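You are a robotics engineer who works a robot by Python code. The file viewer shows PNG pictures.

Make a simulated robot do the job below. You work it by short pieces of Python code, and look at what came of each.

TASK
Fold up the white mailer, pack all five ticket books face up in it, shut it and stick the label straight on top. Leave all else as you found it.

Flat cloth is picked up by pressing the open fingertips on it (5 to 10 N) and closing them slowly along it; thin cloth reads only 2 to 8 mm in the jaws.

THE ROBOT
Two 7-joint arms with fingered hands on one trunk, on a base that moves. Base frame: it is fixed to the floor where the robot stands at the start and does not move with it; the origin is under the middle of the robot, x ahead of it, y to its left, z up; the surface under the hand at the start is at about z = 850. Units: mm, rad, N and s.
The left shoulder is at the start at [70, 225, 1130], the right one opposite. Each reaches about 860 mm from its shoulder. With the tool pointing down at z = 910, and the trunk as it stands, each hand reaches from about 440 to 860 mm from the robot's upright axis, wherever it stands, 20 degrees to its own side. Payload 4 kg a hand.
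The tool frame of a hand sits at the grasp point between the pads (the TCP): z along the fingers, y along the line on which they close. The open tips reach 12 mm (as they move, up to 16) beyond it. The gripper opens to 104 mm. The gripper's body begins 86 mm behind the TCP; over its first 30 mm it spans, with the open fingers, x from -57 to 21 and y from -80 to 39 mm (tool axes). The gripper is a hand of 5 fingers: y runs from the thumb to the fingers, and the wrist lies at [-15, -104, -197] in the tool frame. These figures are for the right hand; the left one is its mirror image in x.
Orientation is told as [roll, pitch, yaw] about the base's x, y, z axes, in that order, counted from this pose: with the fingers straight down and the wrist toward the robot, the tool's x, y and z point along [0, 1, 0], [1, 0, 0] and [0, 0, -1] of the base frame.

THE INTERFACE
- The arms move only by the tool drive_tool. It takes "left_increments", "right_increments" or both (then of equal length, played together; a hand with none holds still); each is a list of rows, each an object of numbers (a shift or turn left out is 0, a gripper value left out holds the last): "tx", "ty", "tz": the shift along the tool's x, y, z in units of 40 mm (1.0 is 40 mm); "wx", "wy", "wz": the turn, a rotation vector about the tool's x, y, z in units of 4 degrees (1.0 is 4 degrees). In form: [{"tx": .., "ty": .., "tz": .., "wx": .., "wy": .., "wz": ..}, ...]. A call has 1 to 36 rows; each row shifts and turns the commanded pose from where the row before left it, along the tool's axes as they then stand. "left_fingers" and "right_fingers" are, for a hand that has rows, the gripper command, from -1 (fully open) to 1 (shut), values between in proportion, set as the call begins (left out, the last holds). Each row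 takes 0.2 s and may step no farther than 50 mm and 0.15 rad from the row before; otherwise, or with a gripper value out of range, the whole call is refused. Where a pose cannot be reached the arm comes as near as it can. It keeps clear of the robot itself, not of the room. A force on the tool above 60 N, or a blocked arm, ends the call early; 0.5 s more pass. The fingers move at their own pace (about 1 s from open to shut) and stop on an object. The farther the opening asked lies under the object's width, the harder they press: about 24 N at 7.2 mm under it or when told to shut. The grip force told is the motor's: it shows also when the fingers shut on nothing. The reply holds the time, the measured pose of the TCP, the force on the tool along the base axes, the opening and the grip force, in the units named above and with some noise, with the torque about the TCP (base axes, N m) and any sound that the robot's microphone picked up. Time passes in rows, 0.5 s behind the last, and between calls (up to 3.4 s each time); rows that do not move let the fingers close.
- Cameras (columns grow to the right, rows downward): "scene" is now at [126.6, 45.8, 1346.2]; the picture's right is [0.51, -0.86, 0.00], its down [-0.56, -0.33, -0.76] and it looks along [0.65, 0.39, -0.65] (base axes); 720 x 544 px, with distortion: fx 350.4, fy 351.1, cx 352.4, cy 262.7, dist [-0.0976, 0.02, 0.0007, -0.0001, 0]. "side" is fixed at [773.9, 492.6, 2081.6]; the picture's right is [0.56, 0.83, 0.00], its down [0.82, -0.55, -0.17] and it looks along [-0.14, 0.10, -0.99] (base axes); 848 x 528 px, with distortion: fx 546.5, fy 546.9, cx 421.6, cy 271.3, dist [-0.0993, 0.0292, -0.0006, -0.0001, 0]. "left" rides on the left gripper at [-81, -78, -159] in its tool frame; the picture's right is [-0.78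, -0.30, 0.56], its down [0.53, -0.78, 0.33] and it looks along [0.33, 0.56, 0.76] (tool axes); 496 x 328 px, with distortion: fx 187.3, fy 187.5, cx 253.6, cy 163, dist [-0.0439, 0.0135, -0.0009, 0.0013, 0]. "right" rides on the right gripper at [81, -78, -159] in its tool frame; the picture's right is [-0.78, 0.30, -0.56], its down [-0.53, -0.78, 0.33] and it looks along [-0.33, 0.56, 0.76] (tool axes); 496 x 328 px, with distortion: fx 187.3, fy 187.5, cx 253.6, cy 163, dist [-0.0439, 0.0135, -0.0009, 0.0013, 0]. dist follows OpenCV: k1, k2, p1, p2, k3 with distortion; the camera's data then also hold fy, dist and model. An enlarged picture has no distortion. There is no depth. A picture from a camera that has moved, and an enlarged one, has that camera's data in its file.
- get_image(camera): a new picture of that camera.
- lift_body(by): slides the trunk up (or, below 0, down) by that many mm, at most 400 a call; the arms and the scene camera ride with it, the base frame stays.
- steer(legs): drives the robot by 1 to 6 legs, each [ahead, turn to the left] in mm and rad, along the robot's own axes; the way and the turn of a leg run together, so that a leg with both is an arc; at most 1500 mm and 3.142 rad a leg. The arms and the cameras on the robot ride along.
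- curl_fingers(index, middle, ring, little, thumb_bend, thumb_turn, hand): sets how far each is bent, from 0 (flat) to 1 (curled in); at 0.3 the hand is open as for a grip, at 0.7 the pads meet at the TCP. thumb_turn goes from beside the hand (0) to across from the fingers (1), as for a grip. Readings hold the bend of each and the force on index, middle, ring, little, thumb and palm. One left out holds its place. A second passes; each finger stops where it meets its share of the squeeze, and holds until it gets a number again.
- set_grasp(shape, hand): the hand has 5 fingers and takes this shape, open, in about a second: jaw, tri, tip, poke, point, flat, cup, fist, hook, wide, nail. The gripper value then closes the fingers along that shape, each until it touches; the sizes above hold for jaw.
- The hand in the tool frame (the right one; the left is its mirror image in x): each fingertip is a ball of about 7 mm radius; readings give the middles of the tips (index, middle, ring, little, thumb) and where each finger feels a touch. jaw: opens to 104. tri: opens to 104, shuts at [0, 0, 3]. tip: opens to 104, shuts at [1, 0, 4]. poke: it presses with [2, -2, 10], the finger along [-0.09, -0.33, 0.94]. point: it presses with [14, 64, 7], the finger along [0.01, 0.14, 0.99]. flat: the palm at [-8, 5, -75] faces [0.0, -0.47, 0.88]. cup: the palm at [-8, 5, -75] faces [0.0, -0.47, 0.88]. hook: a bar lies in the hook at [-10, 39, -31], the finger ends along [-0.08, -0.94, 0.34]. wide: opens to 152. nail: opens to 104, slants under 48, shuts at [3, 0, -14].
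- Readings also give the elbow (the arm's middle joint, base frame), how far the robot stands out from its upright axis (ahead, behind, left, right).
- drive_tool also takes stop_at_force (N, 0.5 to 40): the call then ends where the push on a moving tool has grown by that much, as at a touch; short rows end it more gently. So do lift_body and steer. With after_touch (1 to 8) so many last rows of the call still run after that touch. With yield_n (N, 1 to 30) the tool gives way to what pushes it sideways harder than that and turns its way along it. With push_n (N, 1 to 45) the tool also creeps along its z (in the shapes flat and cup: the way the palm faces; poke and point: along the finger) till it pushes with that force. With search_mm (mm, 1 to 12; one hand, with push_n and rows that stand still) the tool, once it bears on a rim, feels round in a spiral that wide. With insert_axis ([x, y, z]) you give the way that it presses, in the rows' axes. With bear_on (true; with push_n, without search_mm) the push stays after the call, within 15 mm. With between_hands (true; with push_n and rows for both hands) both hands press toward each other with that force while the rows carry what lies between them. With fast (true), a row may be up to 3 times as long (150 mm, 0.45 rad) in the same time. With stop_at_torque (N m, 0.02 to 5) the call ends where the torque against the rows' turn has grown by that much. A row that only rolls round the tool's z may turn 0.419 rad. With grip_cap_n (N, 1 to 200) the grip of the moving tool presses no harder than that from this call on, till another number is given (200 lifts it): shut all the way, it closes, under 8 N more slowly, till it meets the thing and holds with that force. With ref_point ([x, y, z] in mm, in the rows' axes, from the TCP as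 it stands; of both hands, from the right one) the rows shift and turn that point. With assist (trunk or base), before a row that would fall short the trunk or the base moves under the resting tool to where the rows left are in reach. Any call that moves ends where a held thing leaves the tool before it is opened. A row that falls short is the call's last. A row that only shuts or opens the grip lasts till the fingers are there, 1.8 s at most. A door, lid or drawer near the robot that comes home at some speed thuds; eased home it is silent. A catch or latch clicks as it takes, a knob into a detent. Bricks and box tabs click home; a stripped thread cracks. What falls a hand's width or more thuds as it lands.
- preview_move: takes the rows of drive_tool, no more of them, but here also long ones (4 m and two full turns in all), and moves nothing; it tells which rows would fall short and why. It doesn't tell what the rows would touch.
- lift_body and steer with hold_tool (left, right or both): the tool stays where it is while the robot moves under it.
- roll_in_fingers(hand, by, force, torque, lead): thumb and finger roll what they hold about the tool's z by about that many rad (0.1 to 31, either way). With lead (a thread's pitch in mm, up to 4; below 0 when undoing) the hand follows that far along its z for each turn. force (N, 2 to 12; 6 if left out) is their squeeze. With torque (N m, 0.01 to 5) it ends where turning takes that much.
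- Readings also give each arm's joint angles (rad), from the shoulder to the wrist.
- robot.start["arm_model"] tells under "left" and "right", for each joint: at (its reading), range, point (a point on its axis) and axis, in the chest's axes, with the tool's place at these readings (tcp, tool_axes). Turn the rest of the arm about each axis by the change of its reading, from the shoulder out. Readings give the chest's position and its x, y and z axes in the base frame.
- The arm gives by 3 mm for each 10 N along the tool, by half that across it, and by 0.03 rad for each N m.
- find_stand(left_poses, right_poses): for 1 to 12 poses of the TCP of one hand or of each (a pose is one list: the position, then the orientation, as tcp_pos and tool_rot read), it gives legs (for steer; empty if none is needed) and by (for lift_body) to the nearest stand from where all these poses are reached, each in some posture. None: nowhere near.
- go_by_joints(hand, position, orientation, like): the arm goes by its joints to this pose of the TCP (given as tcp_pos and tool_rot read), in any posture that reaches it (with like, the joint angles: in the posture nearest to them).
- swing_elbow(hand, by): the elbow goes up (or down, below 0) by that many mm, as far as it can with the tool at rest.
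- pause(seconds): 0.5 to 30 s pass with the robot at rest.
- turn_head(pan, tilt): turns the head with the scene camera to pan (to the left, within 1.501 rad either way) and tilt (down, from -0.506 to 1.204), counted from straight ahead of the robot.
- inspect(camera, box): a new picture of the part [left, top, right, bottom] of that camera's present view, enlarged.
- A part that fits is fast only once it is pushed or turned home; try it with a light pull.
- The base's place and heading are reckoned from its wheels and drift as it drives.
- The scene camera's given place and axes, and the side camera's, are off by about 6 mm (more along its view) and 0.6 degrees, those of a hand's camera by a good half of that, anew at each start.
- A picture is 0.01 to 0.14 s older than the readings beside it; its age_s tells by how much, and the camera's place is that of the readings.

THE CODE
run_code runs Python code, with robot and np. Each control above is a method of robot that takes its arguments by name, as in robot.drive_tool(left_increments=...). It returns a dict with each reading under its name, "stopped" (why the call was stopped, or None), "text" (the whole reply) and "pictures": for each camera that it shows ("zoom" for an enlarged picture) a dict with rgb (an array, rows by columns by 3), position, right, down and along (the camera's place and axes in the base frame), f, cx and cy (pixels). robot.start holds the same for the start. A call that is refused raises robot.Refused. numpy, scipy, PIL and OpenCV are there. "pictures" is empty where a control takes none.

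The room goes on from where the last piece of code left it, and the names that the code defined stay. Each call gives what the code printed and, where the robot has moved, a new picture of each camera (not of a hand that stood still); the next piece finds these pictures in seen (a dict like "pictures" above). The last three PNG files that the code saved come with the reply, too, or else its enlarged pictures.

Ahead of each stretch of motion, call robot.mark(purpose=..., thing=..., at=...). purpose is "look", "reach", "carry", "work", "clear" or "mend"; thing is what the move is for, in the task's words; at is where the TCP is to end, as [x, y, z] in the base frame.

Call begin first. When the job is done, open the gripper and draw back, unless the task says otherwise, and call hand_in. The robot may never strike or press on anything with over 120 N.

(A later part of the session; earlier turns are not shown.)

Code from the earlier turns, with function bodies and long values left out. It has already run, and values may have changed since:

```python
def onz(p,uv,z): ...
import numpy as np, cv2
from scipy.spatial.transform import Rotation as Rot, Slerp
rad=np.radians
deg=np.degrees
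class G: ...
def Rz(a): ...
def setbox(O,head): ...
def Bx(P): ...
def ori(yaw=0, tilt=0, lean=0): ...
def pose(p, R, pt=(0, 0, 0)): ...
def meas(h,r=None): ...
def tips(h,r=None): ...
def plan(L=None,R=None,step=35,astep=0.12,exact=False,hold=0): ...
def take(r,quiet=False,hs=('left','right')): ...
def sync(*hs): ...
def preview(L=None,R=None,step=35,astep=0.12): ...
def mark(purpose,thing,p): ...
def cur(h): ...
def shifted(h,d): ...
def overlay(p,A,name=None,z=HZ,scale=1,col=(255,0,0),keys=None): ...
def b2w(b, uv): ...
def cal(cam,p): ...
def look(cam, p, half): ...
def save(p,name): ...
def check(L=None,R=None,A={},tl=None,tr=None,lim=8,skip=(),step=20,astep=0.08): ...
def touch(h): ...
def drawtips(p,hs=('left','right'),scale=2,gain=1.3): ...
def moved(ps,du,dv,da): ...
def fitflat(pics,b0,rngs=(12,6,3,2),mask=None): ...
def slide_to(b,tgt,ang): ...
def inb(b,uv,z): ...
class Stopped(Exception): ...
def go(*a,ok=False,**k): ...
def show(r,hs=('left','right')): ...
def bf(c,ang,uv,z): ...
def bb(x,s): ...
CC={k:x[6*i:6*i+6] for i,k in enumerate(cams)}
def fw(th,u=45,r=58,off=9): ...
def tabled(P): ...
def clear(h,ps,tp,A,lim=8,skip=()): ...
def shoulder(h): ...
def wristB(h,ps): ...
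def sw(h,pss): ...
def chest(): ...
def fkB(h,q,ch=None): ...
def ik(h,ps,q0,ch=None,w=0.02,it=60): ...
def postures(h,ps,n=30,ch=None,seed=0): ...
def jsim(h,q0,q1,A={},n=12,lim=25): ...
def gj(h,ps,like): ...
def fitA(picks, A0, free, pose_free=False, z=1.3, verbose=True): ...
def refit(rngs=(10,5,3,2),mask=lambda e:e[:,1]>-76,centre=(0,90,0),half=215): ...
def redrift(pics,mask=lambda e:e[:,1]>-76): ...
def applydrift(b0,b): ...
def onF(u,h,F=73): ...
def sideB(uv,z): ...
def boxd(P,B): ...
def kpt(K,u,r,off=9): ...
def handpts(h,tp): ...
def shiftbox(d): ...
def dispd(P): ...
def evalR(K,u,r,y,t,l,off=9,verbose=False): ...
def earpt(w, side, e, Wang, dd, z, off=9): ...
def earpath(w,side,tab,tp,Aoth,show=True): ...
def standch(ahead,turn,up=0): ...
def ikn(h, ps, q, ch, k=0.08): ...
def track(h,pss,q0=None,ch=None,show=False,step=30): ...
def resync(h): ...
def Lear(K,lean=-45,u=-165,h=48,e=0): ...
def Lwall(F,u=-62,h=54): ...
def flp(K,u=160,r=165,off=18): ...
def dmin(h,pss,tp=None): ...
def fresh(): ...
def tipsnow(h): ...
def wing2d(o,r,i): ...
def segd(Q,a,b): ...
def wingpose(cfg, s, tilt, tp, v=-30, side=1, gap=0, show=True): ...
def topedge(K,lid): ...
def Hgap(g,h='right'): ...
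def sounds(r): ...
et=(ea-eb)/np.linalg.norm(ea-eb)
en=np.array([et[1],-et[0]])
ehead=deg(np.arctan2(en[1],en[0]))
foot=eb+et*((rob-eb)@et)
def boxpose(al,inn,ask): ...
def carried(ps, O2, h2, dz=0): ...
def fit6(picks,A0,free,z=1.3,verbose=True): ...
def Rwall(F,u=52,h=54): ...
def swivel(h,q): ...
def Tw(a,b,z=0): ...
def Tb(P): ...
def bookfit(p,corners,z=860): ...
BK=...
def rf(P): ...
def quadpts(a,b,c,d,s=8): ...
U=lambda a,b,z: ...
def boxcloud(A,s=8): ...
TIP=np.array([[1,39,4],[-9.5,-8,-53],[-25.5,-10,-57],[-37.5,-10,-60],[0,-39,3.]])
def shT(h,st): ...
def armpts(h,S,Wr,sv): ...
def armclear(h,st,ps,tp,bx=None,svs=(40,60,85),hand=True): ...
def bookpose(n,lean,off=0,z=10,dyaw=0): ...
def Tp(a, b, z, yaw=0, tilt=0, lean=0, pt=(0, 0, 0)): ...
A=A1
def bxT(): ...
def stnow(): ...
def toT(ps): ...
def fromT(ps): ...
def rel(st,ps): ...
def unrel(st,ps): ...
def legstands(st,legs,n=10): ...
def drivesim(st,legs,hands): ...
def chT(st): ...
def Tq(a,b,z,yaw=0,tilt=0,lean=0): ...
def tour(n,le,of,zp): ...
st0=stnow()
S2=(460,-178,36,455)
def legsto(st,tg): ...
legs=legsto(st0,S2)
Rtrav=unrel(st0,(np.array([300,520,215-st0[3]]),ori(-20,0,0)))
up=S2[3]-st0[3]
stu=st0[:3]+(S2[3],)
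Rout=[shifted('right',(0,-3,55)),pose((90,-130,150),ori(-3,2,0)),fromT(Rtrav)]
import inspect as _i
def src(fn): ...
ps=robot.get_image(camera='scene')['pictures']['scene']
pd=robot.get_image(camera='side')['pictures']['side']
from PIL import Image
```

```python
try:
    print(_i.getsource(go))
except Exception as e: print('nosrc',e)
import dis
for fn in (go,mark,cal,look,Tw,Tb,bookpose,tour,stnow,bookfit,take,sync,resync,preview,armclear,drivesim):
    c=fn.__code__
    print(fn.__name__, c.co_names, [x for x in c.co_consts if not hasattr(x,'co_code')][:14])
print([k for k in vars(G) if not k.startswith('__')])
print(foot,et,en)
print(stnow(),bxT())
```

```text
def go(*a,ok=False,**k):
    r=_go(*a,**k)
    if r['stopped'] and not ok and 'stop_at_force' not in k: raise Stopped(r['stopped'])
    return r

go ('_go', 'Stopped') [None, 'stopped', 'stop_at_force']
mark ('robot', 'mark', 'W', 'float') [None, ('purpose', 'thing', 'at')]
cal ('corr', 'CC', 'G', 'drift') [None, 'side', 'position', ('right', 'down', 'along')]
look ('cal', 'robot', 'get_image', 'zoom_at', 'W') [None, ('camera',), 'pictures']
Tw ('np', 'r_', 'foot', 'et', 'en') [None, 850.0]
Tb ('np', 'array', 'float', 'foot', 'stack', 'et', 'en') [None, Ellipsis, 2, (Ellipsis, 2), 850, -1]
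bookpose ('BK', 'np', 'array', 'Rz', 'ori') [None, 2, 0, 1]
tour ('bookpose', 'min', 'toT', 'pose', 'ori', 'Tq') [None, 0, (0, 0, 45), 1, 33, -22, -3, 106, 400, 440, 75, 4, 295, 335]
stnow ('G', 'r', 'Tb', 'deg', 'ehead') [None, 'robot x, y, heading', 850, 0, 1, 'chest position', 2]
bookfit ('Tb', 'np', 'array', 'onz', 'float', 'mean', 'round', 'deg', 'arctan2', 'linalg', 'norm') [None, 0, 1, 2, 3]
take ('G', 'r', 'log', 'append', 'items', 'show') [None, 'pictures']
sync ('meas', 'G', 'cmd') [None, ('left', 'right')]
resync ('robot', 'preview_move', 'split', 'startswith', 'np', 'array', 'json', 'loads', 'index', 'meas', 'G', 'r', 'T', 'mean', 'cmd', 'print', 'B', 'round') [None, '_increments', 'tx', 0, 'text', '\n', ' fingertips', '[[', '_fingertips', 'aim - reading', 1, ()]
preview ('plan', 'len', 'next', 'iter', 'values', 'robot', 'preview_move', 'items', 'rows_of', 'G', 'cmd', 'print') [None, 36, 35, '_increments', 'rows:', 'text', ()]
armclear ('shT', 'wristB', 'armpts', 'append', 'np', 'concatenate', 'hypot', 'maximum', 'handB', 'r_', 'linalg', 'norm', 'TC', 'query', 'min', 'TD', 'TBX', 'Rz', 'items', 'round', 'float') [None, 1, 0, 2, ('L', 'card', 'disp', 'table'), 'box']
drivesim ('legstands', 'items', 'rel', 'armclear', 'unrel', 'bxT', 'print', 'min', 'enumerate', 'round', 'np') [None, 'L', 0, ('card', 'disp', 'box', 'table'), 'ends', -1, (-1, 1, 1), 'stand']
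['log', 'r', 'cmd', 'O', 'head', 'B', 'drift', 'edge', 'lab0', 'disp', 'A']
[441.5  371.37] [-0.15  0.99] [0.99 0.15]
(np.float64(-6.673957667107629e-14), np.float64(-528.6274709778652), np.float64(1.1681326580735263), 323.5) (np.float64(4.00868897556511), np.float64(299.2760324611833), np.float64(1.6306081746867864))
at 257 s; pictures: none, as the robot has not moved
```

```python
mark('clear','white mailer',Rout[-1][0])
r=go(R=[shifted('right',[0,0,0.5])],rf=1-2*40/152,ok=True)
print(G.r['right_finger_gap'],G.r['right_finger forces'])
r=go(R=Rout,ok=True)
print(r['stopped'],sounds(r))
```

```text
t 258.5 stopped: None
right tcp [ 51.47 -75.43  51.7 ] F [-0.65  0.32 -0.3 ] ff [0.0, 0.0, 0.1, 0.0, 0.0, 0.0] gap 38.5 err [-0.57  0.73  0.61]
38.5 [0.0, 0.0, 0.1, 0.0, 0.0, 0.0]
t 261.8 stopped: None
right tcp [ 283.3  -311.56  216.2 ] F [0.09 0.49 0.6 ] ff [0.0, 0.0, 0.1, 0.0, 0.1, 0.0] gap 38.7 err [-1.34 -1.44  1.2 ]
None []
at 262 s; pictures: scene, right, side
```

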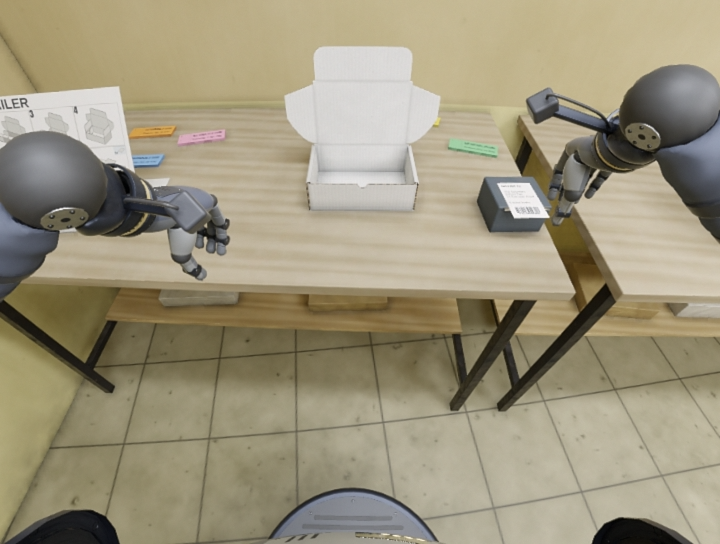

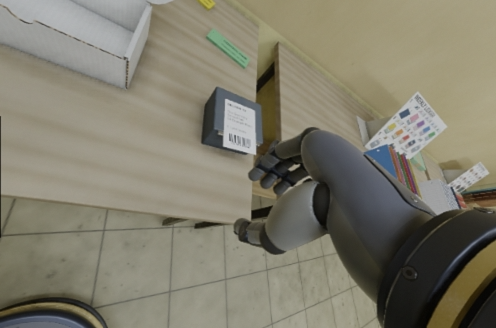

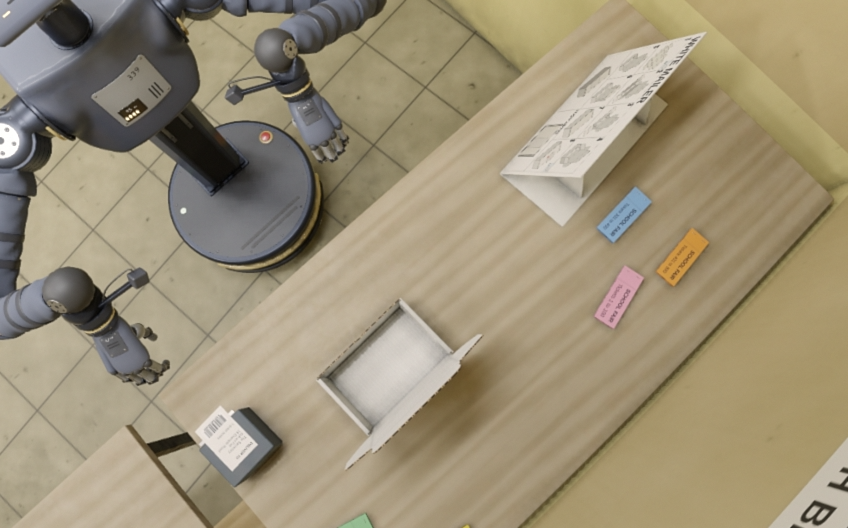

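```python
p1=look('scene',(0,0,120),230);p2=look('side',(0,0,80),230)
overlay(p1,A,'/tmp/o1.png');overlay(p2,A,'/tmp/o2.png')
pg=look('scene',Bx(Tw(-260,540,5)),150);save(pg,'/tmp/o3.png')
print(A)
```

```text
{'F': np.float64(88.40411373821551), 'K': np.float64(88.95713908795133), 'lid': np.float64(-5.590076997225042), 'FeR': 90, 'KeR': 90, 'oR': 90, 'iR': 180, 'FeL': 90, 'KeL': 90, 'oL': 90, 'iL': 180}
at 262 s; pictures: o1.png, o2.png, o3.png
```

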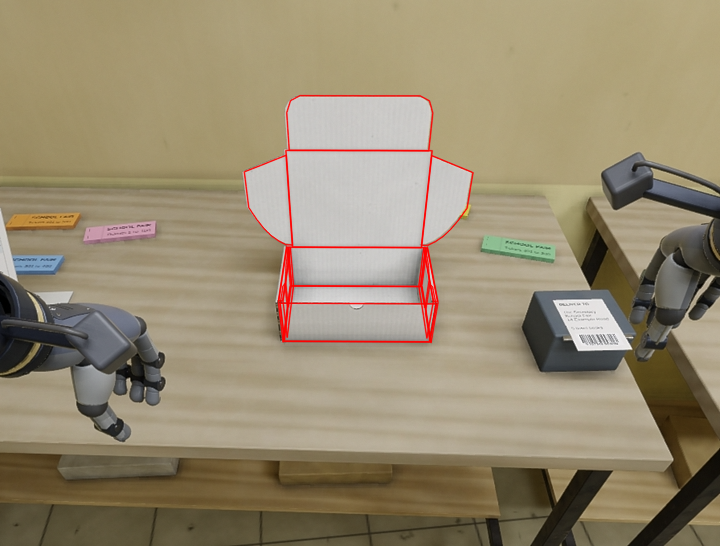

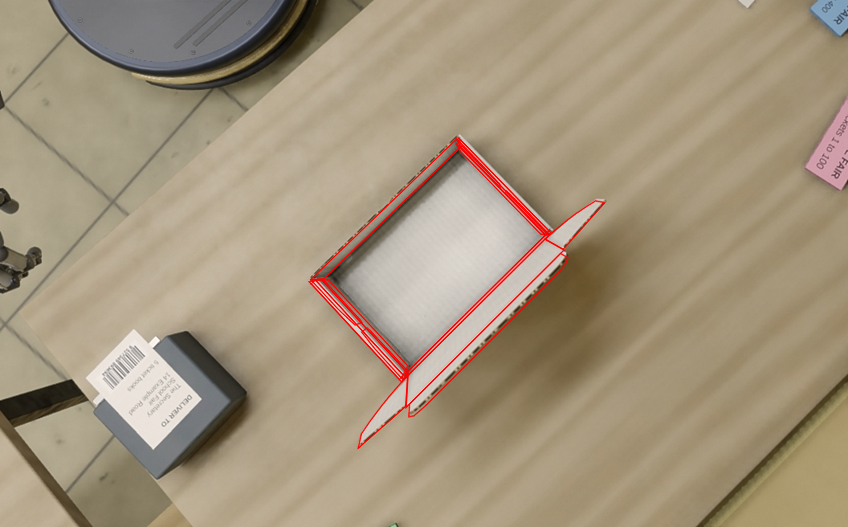

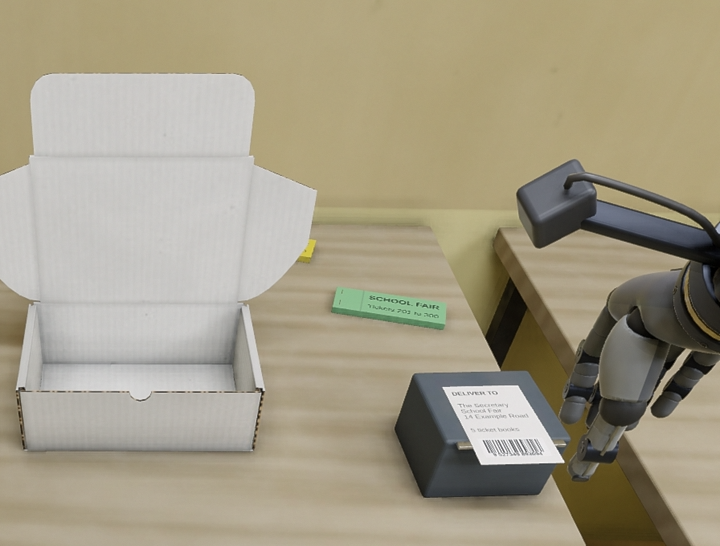

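```python
pg=look('scene',Bx(Tw(-311,498,8)),50);save(pg,'/tmp/o3.png')
st=stnow();st1=(st[0],st[1],st[2],455.)
hands={h:((toT(cur(h))[0]+[0,0,455-st[3]],toT(cur(h))[1]),G.r[h+'_fingertips']) for h in ('left','right')}
drivesim(st1,legs,hands)
```

```text
left L 262 {'card': (186, 30), 'disp': (564, 0), 'box': (387, 0), 'table': (286, 30)} ends [867.  49. 320.]
right L 362 {'card': (46, 20), 'disp': (239, 7), 'box': (97, 30), 'table': (239, 10)} ends [523. 419. 345.]
stand [ 460. -178.   36.  455.]
at 262 s; pictures: o3.png
```

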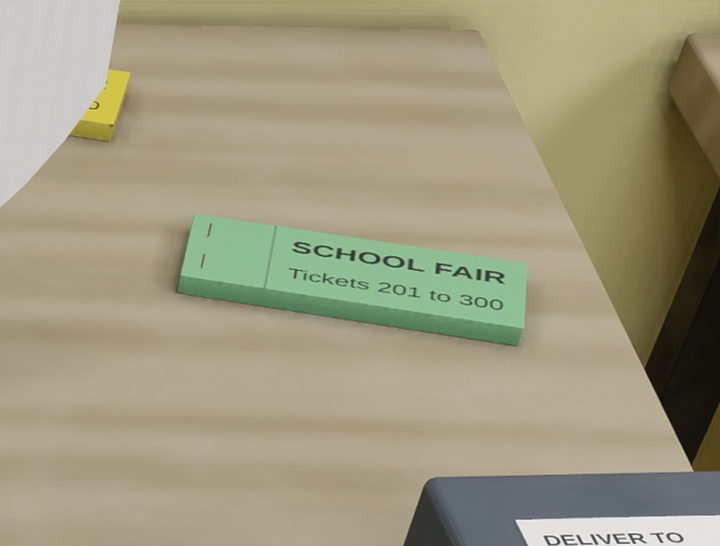

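```python
print(bookfit(pg,[(195,214),(180,276),(524,328),(527,264)]))
for top,bot in (((180,276),(177,292)),((524,328),(519,346))):
    Pb=onz(pg,np.array(bot,float),850);print([ (z,np.linalg.norm(onz(pg,np.array(top,float),z)[:2]-Pb[:2]).round(1)) for z in (858,860,861,862,863,864)])
BK['green']=bookfit(pg,[(195,214),(180,276),(524,328),(527,264)],861)
print(BK['green'])
robot.mark(purpose='reach',thing='pink ticket book',at=[float(x) for x in Tw(496,542,10)])
take(robot.lift_body(by=131.0),quiet=True);print(G.r['stopped'],stnow())
r=take(robot.steer(legs=[[float(a),float(b)] for a,b in legs]),quiet=True);print(G.r['stopped'],stnow(),sounds(G.r))
sync('left','right')
```

```text
(array([-312.9,  504.6]), np.float64(-14.7), np.float64(138.9), np.float64(51.7))
[(858, np.float64(1.0)), (860, np.float64(4.5)), (861, np.float64(6.3)), (862, np.float64(8.1)), (863, np.float64(9.8)), (864, np.float64(11.6))]
[(858, np.float64(0.7)), (860, np.float64(3.3)), (861, np.float64(5.0)), (862, np.float64(6.8)), (863, np.float64(8.6)), (864, np.float64(10.4))]
(array([-312.3,  502.9]), np.float64(-14.7), np.float64(138.6), np.float64(51.6))
None (np.float64(-6.673957667107629e-14), np.float64(-528.6274709778652), np.float64(1.1681326580735263), 454.5999999999999)
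None (np.float64(467.7068665473871), np.float64(-175.0790910007755), np.float64(36.23314972007991), 454.9000000000001) []
at 271 s; pictures: scene, right, left, side
```

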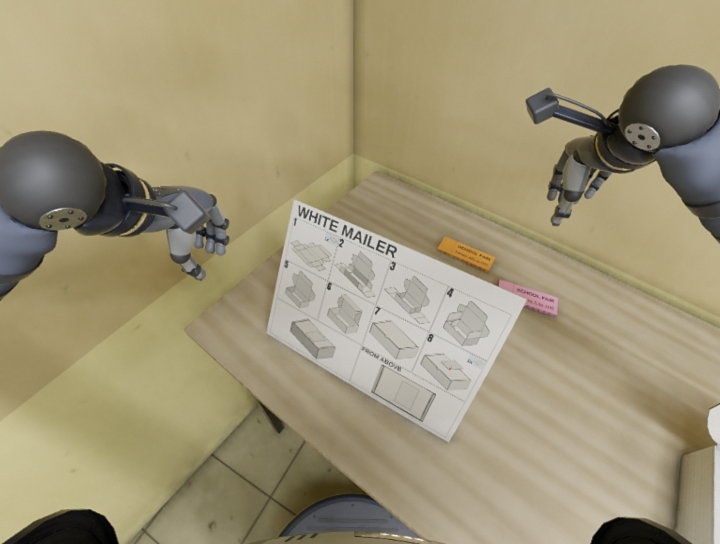

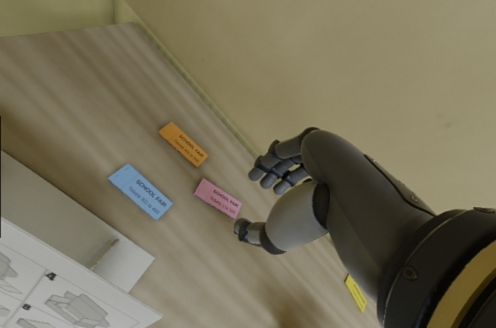

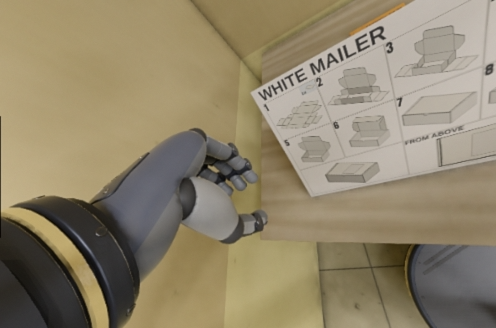

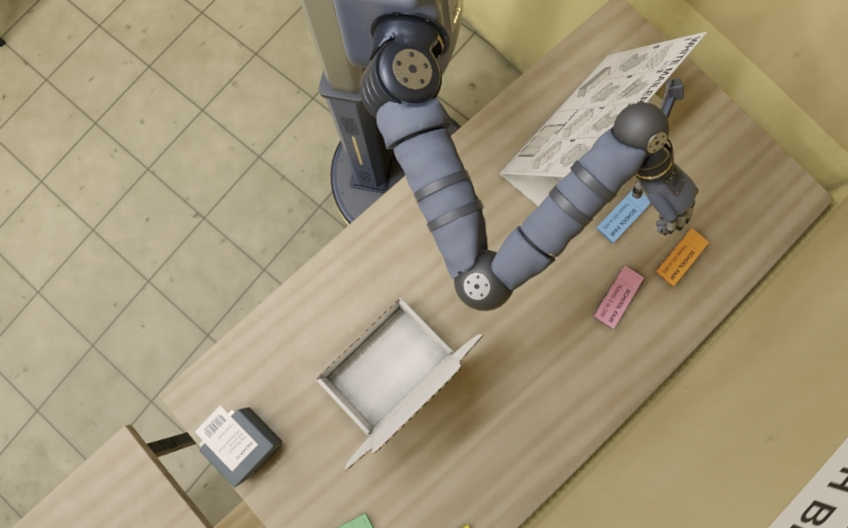

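```python
q1=look('right',Bx(Tw(600,510,8)),45);save(q1,'/tmp/o1.png')
q2=look('scene',Bx(Tw(590,560,8)),75);save(q2,'/tmp/o2.png')
q3=look('side',Bx(Tw(600,520,8)),80);save(q3,'/tmp/o3.png')
print(q1['rgb'].shape,q2['rgb'].shape,q3['rgb'].shape, CC.keys())
```

```text
(324, 496, 3) (546, 720, 3) (527, 848, 3) dict_keys(['side', 'scene', 'left', 'right'])
at 271 s; pictures: o1.png, o2.png, o3.png
```

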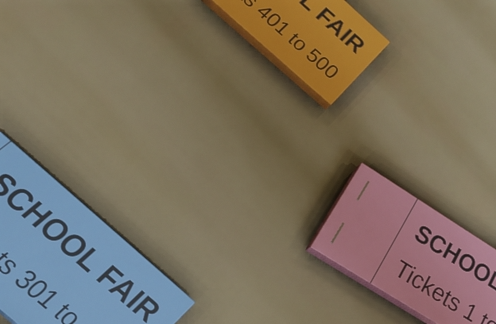

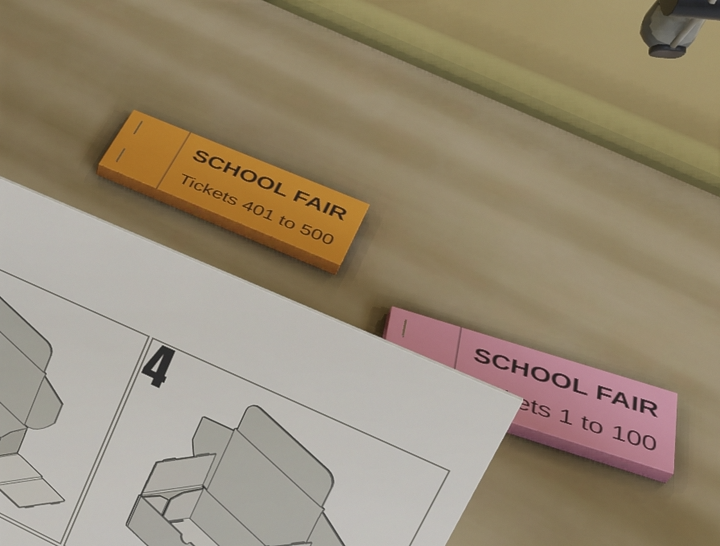

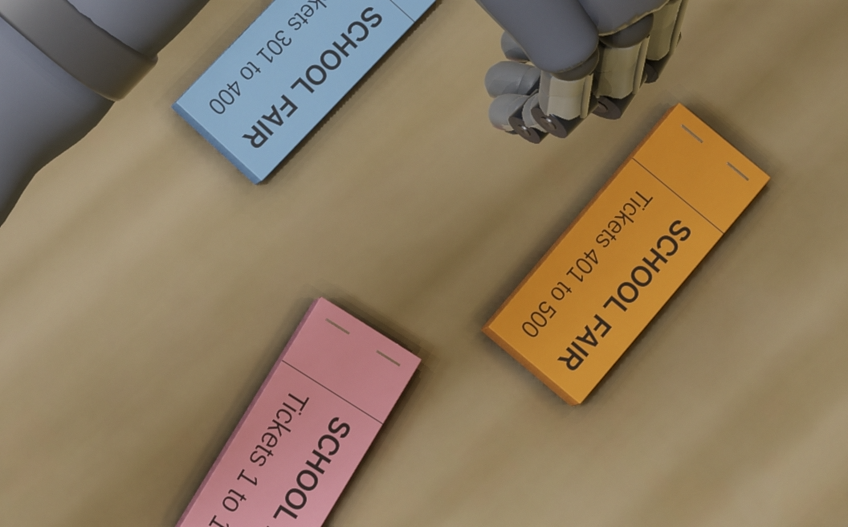

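```python
z=859.5
def oz(p,uv,z=859.5): return Tb(onz(p,np.array(uv,float),z))[:2].round(1)
print('orange BR',oz(q1,(389,42)),oz(q2,(369,204)),oz(q3,(582,404)))
print('orange FR',oz(q1,(333,104)),oz(q2,(341,263)),oz(q3,(490,332)))
print('orange BL',oz(q2,(134,110)),oz(q3,(771,178)))
print('orange FL',oz(q2,(99,164)),oz(q3,(679,104)))
print('pink BL',oz(q1,(362,163)),oz(q2,(392,307)),oz(q3,(422,360)))
print('pink FL',oz(q1,(310,246)),oz(q3,(321,297)))
print('pink BR',oz(q2,(677,394)),'FR',oz(q2,(672,473)))
print('blue BR',oz(q1,(194,302)),oz(q3,(261,182)))
q4=look('right',Bx(Tw(600,510,8)),110);save(q4,'/tmp/o1.png')
Image.fromarray(q4['rgb']).resize((992,648),Image.LANCZOS).save('/tmp/o1.png')
q5=look('side',Bx(Tw(560,420,100)),150);drawtips(q5,hs=('right',))
q6=look('right',Bx(Tw(-158,660,8)),30);Image.fromarray(q6['rgb']).resize((992,648),Image.LANCZOS).save('/tmp/o2.png')
```

```text
orange BR [601.2 609.9] [601.8 612. ] [607.8 612.6]
orange FR [596.2 560.3] [597.4 562.3] [601.4 562.6]
orange BL [740.  600.1] [746.3 600. ]
orange FL [735.8 549.2] [741.2 548.5]
pink BL [563.9 548.8] [564.2 549.8] [569.8 550.7]
pink FL [552.4 499. ] [557.3 500.3]
pink BR [428.9 582.4] FR [417.6 533. ]
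blue BR [571.3 443.9] [575.5 445.4]
at 271 s; pictures: o1.png, o2.png
```

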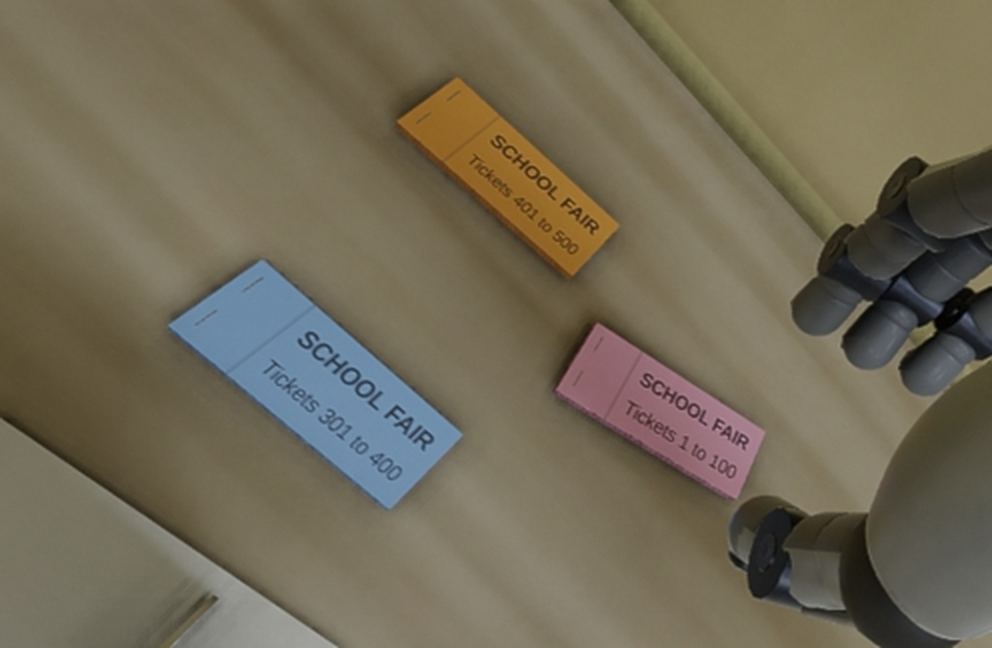

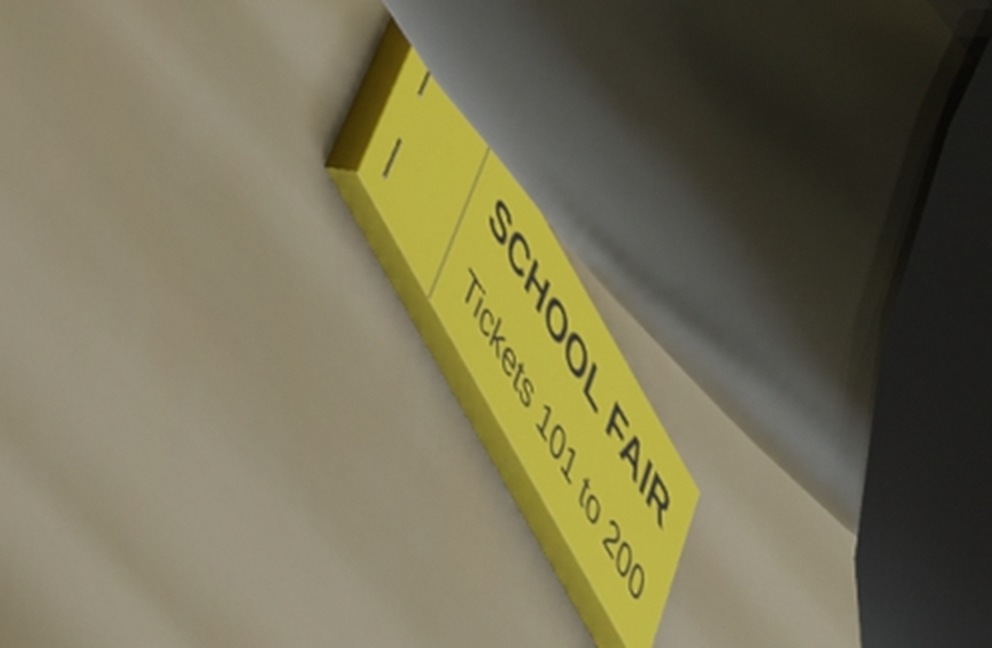

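```python
def redriftT(da,db,dth=0.,c=(0,0)):
    # the room, as seen in the odometry frame, has moved by (da,db) and turned by dth about the table point c
    global foot,et,en,ehead
    C=Tw(c[0],c[1],0);R_=Rz(dth);t=np.r_[da*et+db*en,0];M=lambda P:R_@(P-C)+C+t
    foot=M(np.r_[foot,850.])[:2];et=(R_@np.r_[et,0])[:2];en=(R_@np.r_[en,0])[:2];ehead+=dth
    setbox(M(G.O),G.head+dth);Rd,td=G.drift;G.drift=(R_@Rd,M(td))
print(G.O,G.head,ehead)
redriftT(-5.3,-0.8)
print(G.O,G.head,stnow(),bxT())
q7=look('scene',(-120,0,60),130);overlay(q7,A,'/tmp/o1.png')
q4=look('right',Bx(Tw(600,510,8)),110);Image.fromarray(q4['rgb']).resize((992,648),Image.LANCZOS).save('/tmp/o2.png')
q5=look('side',Bx(Tw(520,420,340)),60);im=drawtips(q5,hs=('right',));print(type(im))
```

```text
[736.88 419.65 850.  ] 10.145462254324173 8.514854079637386
[736.88 414.29 850.  ] 10.145462254324173 (np.float64(473.0068665473871), np.float64(-174.2790910007755), np.float64(36.23314972007991), 454.9000000000001) (np.float64(4.00868897556511), np.float64(299.2760324611833), np.float64(1.6306081746867864))
<class 'numpy.ndarray'>
at 271 s; pictures: o1.png, o2.png
```

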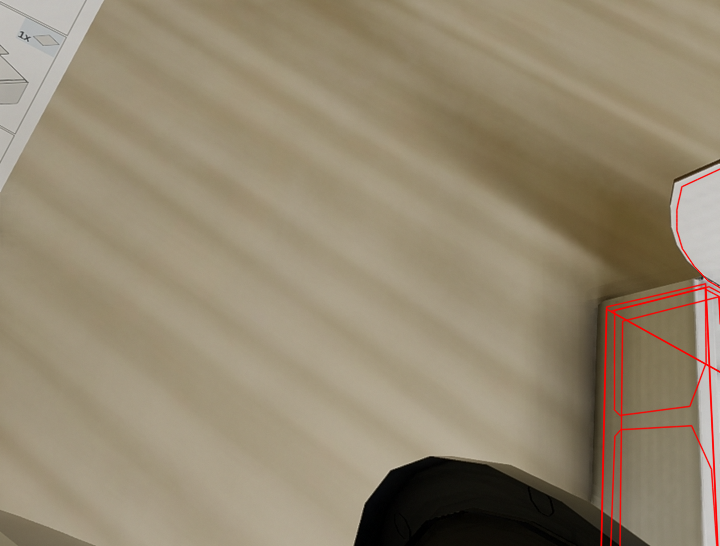

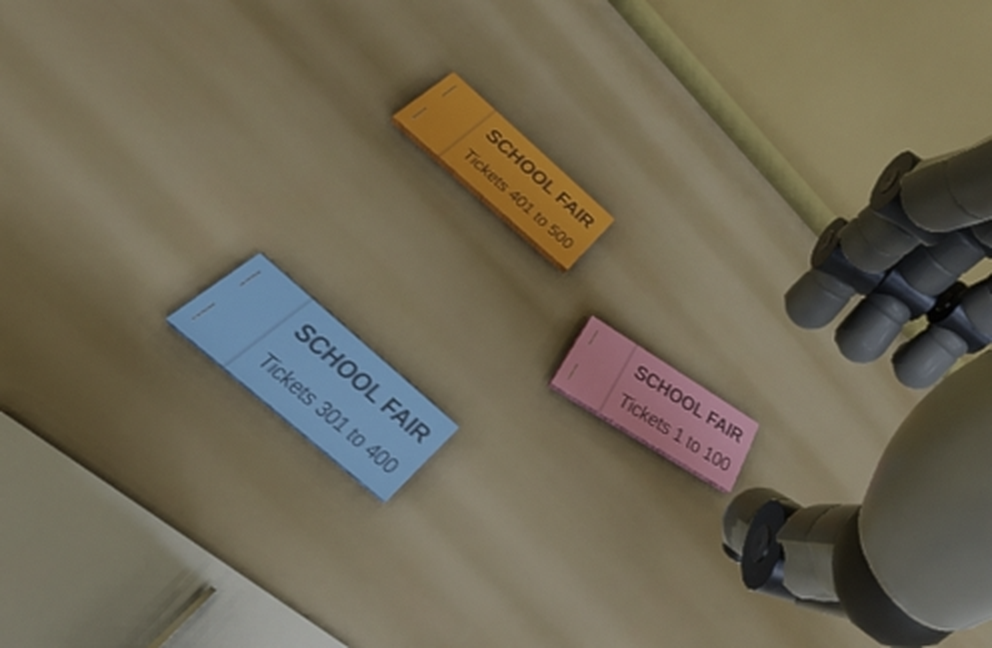

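```python
C={'orange':[(453,73),(393,116),(566,268),(614,222)],'pink':[(593,315),(550,382),(733,490),(759,424)],'blue':[(260,253),(167,318),(387,501),(459,427)]}
for n,c in C.items(): print(n,bookfit(q4,[((x+.5)/2-.5,(y+.5)/2-.5) for x,y in c],859.5),BK[n])
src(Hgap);print(TIP)
for g in (100,74,52,30,0): print(g,np.round(Hgap(g),1).tolist())
seen_tips={}
for l in G.log:
    for h in ('left','right'):
        if l.get(h+'_shape') in('tip','tri','jaw'): seen_tips[(l[h+'_shape'],round(l[h+'_finger_gap']/10)*10)]=(h,l[h+'_fingertips'])
for k in sorted(seen_tips): print(k,seen_tips[k])
```

```text
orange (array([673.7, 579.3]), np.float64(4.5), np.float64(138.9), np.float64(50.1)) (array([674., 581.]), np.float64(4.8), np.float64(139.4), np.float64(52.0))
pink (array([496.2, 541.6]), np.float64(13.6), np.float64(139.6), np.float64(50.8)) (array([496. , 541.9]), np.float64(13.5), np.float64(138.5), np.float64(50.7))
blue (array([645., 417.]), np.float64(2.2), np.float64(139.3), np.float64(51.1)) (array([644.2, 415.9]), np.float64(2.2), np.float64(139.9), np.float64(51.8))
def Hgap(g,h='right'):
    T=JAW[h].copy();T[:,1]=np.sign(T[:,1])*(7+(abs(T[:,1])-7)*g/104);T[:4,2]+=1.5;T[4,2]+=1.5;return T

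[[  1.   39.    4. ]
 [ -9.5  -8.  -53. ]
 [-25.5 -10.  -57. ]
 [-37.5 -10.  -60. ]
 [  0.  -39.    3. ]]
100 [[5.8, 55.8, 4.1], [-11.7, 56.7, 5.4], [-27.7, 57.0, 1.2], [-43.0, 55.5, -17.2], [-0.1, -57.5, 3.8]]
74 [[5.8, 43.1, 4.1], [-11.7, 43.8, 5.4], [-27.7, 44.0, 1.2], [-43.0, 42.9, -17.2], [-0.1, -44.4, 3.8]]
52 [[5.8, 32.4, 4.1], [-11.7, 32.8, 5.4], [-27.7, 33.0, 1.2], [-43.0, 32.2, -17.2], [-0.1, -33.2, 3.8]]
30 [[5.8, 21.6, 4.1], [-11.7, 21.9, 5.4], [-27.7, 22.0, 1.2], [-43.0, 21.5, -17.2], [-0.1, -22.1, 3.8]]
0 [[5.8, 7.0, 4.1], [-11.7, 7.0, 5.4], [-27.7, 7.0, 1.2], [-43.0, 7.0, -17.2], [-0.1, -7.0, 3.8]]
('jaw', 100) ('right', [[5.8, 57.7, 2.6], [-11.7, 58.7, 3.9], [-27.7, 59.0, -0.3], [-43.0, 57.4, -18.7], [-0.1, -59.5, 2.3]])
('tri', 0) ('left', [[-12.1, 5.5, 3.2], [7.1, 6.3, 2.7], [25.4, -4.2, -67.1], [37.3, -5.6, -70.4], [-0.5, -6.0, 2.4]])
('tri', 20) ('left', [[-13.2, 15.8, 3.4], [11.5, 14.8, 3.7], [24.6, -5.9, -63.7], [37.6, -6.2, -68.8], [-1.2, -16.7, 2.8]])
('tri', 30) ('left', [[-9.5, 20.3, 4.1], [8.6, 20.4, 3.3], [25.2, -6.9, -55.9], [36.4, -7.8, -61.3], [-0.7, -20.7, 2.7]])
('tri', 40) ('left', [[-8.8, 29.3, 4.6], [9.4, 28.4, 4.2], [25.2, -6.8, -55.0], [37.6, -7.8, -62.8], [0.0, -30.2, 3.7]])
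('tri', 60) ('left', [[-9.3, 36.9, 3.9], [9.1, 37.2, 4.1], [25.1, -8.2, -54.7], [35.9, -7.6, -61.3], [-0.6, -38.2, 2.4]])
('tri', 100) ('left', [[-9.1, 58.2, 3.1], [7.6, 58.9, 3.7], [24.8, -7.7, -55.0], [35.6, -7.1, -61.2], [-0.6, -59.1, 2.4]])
at 271 s; pictures: none, as the robot has not moved
```

```python
BK['orange']=(np.array([673.8,580.]),4.6);BK['pink']=(np.array([496.1,541.7]),13.6);BK['blue']=(np.array([644.6,416.5]),2.2)
st=stnow()
def interp(pss,step=25,astep=0.08):
    out=[pss[0]]
    for a,b in zip(pss[:-1],pss[1:]):
        rv=Rot.from_matrix(b[1]@a[1].T).as_rotvec();n=int(max(np.linalg.norm(b[0]-a[0])/step,np.linalg.norm(rv)/astep))+1
        out+=[(a[0]+(b[0]-a[0])*t,Rot.from_rotvec(rv*t).as_matrix()@a[1]) for t in np.linspace(0,1,n+1)[1:]]
    return out
def pathclear(h,pss,tp=TIP,st=None,svs=(40,60,85)):
    st=st or stnow();res=[armclear(h,st,p,tp,bxT(),svs) for p in interp(pss)]
    print({k:min((r[k],i) for i,r in enumerate(res)) for k in('card','disp','box','table')},'L',min(r['L'] for r in res),max(r['L'] for r in res),len(res))
for n,le,of in (('pink',0,0),('orange',30,5),('orange',20,0),('orange',10,0),('orange',0,0),('blue',42,25),('blue',35,10),('blue',30,0),('blue',42,0)):
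    print(n,le,of,[armclear('right',st,bookpose(n,le,of),TIP,bxT(),(sv,)) for sv in (40,60,85)])
c0=toT(cur('right'));print(c0)
g=bookpose('pink',0,0,11);P1=[(g[0]+[0,-10,150],ori(22,0,0)),(g[0]+[0,0,45],g[1]),g]
pathclear('right',[c0]+P1)
track('right',[fromT(p) for p in P1],show=True)
preview(R=[fromT(p) for p in P1])
```

```text
pink 0 0 [{'L': 511, 'card': 102, 'disp': 471, 'table': 132, 'box': 112}, {'L': 511, 'card': 111, 'disp': 446, 'table': 161, 'box': 84}, {'L': 511, 'card': 114, 'disp': 461, 'table': 161, 'box': 81}]
orange 30 5 [{'L': 590, 'card': 62, 'disp': 561, 'table': 127, 'box': 151}, {'L': 590, 'card': 75, 'disp': 549, 'table': 127, 'box': 123}, {'L': 590, 'card': 80, 'disp': 562, 'table': 127, 'box': 123}]
orange 20 0 [{'L': 593, 'card': 40, 'disp': 584, 'table': 144, 'box': 164}, {'L': 593, 'card': 53, 'disp': 575, 'table': 144, 'box': 140}, {'L': 593, 'card': 62, 'disp': 589, 'table': 144, 'box': 145}]
orange 10 0 [{'L': 601, 'card': 19, 'disp': 610, 'table': 155, 'box': 182}, {'L': 601, 'card': 31, 'disp': 602, 'table': 155, 'box': 162}, {'L': 601, 'card': 42, 'disp': 617, 'table': 155, 'box': 169}]
orange 0 0 [{'L': 613, 'card': -5, 'disp': 640, 'table': 161, 'box': 208}, {'L': 613, 'card': 8, 'disp': 635, 'table': 161, 'box': 193}, {'L': 613, 'card': 24, 'disp': 645, 'table': 161, 'box': 200}]
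blue 42 25 [{'L': 455, 'card': 35, 'disp': 440, 'table': 100, 'box': 98}, {'L': 455, 'card': 35, 'disp': 416, 'table': 100, 'box': 90}, {'L': 455, 'card': 35, 'disp': 436, 'table': 100, 'box': 89}]
blue 35 10 [{'L': 455, 'card': 15, 'disp': 455, 'table': 107, 'box': 100}, {'L': 455, 'card': 17, 'disp': 436, 'table': 117, 'box': 101}, {'L': 455, 'card': 17, 'disp': 462, 'table': 117, 'box': 86}]
blue 30 0 [{'L': 457, 'card': 0, 'disp': 468, 'table': 109, 'box': 106}, {'L': 457, 'card': 5, 'disp': 452, 'table': 127, 'box': 112}, {'L': 457, 'card': 7, 'disp': 483, 'table': 127, 'box': 86}]
blue 42 0 [{'L': 463, 'card': 24, 'disp': 453, 'table': 100, 'box': 100}, {'L': 463, 'card': 26, 'disp': 433, 'table': 100, 'box': 97}, {'L': 463, 'card': 26, 'disp': 456, 'table': 100, 'box': 86}]
(array([-534.24,  418.32,  347.  ]), array([[-0.96, -0.28,  0.  ],
       [-0.28,  0.96, -0.  ],
       [-0.  , -0.  , -1.  ]]))
{'card': (95, 13), 'disp': (437, 9), 'box': (81, 16), 'table': (132, 16)} L 358 510 17
[-485.  246.  161.] [ 0.9   1.12 -0.99  1.71  0.82 -1.11  0.86] (0, 4, 0.81) elb [-167.   -4.  365.]
[-485.  256.   56.] [ 0.76  0.99 -1.05  1.52  0.6  -1.    1.07] (0, 4, 0.99) elb [-194.   -7.  321.]
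[-485.  256.   11.] [ 0.68  0.92 -1.01  1.42  0.52 -0.92  1.07] (0, 6, 1.09) elb [-206.  -15.  296.]
11 rows: every row is in reach
right fingertips at the last pose, as now bent (base frame): [[927.0, 954.0, 856.0], [933.0, 938.0, 856.0], [940.0, 922.0, 860.0], [947.0, 909.0, 873.0], [878.0, 928.0, 857.0]]
at 271 s; pictures: scene, side
```

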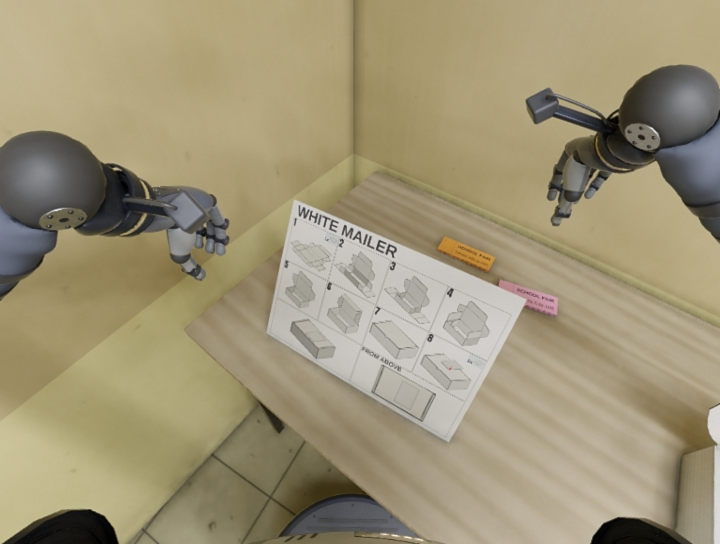

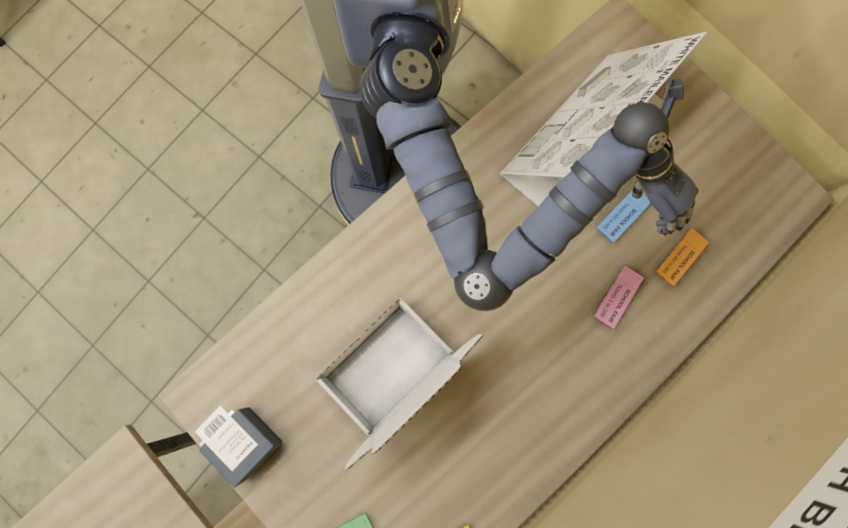

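```python
g=bookpose('pink',0,0,11)
mark('reach','pink ticket book',fromT(g)[0])
take(robot.set_grasp(shape='tip',hand='right'),quiet=True)
P1=[(g[0]+[0,-6,110],g[1]),(g[0]+[0,0,22],g[1])]
r=go(R=[fromT(p) for p in P1],rf=1-2*74/104)
print(G.r['right_fingertips'],stnow())
q=look('right',fromT(g)[0],75);save(q,'/tmp/o1.png')
```

```text
t 275.1 stopped: None
right tcp [-485.89  259.57   33.5 ] F [-0.14  0.33  1.  ] ff [0.1, 0.0, 0.0, 0.0, 0.0, 0.0] gap 71.4 err [-0.89  3.24  0.5 ]
[[-0.4, 44.8, 3.9], [-8.8, -3.8, -47.8], [-24.6, -6.8, -55.7], [-35.5, -8.0, -62.3], [-0.1, -44.9, 2.7]] (np.float64(473.0068665473871), np.float64(-174.2790910007755), np.float64(36.23314972007991), 454.5)
at 275 s; pictures: scene, right, side, o1.png
```

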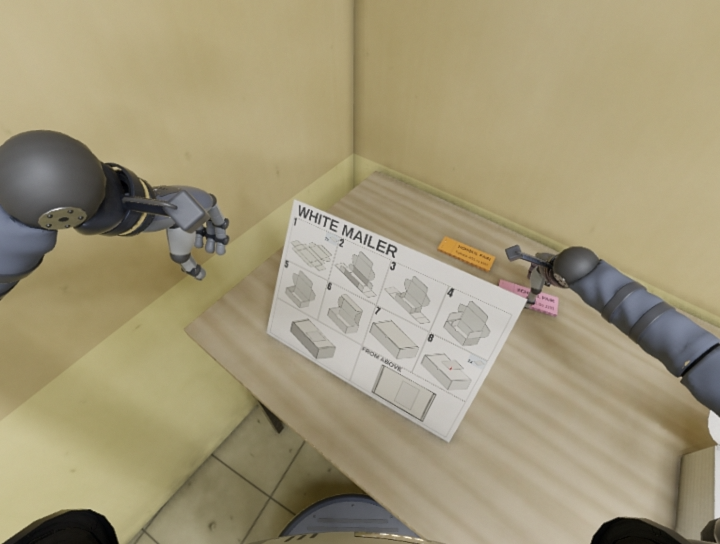

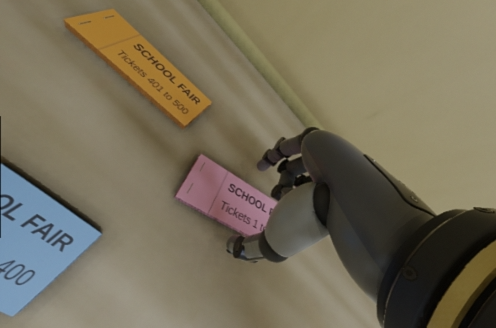

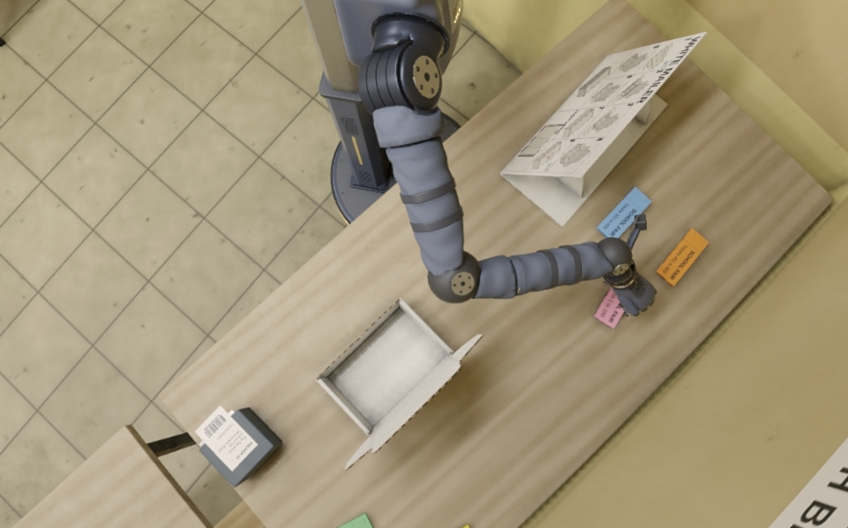

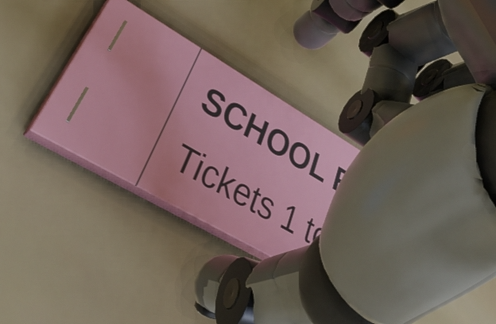

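```python
def intool(h,P,ps=None):
    P0,R0=ps or meas(h,G.r);return ((np.array(P)-P0)@R0).round(1)
for uv in ((27,131),(137,186),(201,49),(345,140),(262,253)): 
    P=onz(q,np.array(uv,float),859.5);print(uv,intool('right',P),intool('right',P,G.cmd['right']),Tb(P).round(1))
print(q['position'],seen['right']['position'])
r=robot.preview_move(right_increments=[{'tx':0}]);print(r['text']); print(tips('right'))
```

```text
(27, 131) [ 66.8 -28.1  24.2] [ 67.  -25.   23.5] [555.3 501.7   9.5]
(137, 186) [ 31.2 -27.6  24.2] [ 31.3 -24.4  23.5] [520.8 510.6   9.5]
(201, 49) [31.3 23.5 23.9] [31.6 26.7 23.5] [533.1 560.2   9.5]
(345, 140) [-35.7  23.5  23.8] [-35.4  26.8  23.5] [468.  576.1   9.5]
(262, 253) [-16.6 -28.1  24.1] [-16.4 -24.9  23.5] [474.3 521.4   9.5]
[ 805.82  986.46 1038.61] [ 803.5  985.8 1043.5]
every row is in reach
right fingertips at the last pose, as now bent (base frame): [[945.0, 955.0, 879.0], [905.0, 929.0, 931.0], [907.0, 913.0, 939.0], [911.0, 902.0, 945.0], [863.0, 921.0, 880.0]]
[[-494.87  303.44   29.38]
 [-476.49  257.94   81.31]
 [-460.41  258.35   89.21]
 [-449.5   259.5    95.8 ]
 [-476.39  215.67   31.02]]
at 275 s; pictures: scene, side
```

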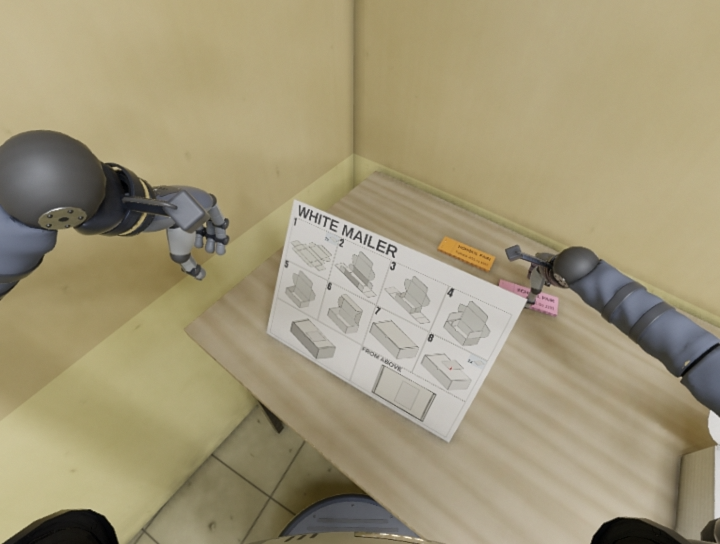

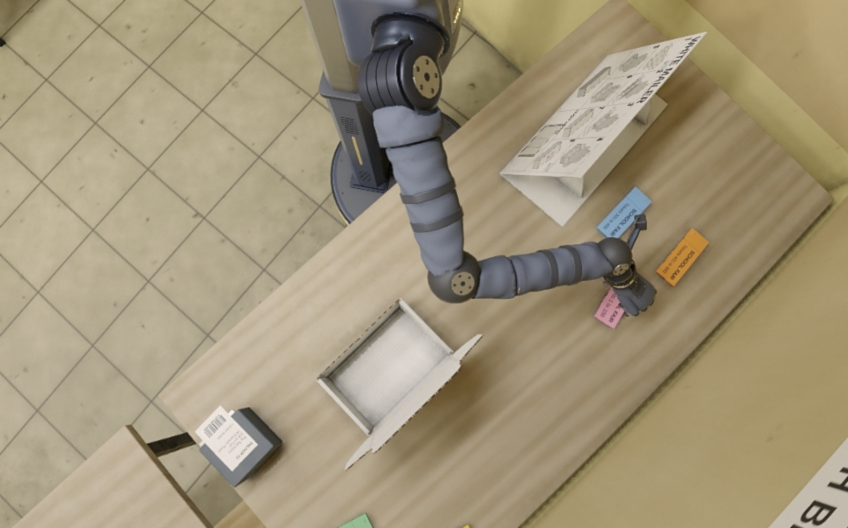

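```python
resync('right')
P0,R0=meas('right',G.r);ctr=Bx(P0+R0@[-2.7,-2.3,0]);tg=(np.r_[ctr[:2],8.0],fromT(g)[1])
r=go(R=[tg],step=8,stop_at_force=2.0)
print(G.r['right_fingertips'],G.r.get('right_touch'))
```

```text
right aim - reading [-0.4 -2.5 -0.5]
t 276.9 stopped: stopped in row 4 (right hand): the force on the tool changed by as much as was asked; the commanded pose now lies on the row's line, as far along as the tool got
right tcp [-482.6   259.79   11.4 ] F [-0.76  0.85  1.  ] ff [0.1, 0.0, 0.0, 0.0, 0.5, 0.1] gap 71.5 err [0.17 1.91 3.4 ]
[[-0.4, 44.8, 3.9], [-8.8, -3.8, -47.8], [-24.6, -6.8, -55.7], [-35.5, -8.0, -62.3], [-0.1, -44.9, 2.7]] [None, None, None, None, [3.8, -51.2, 10.7]]
at 277 s; pictures: scene, right, side
```

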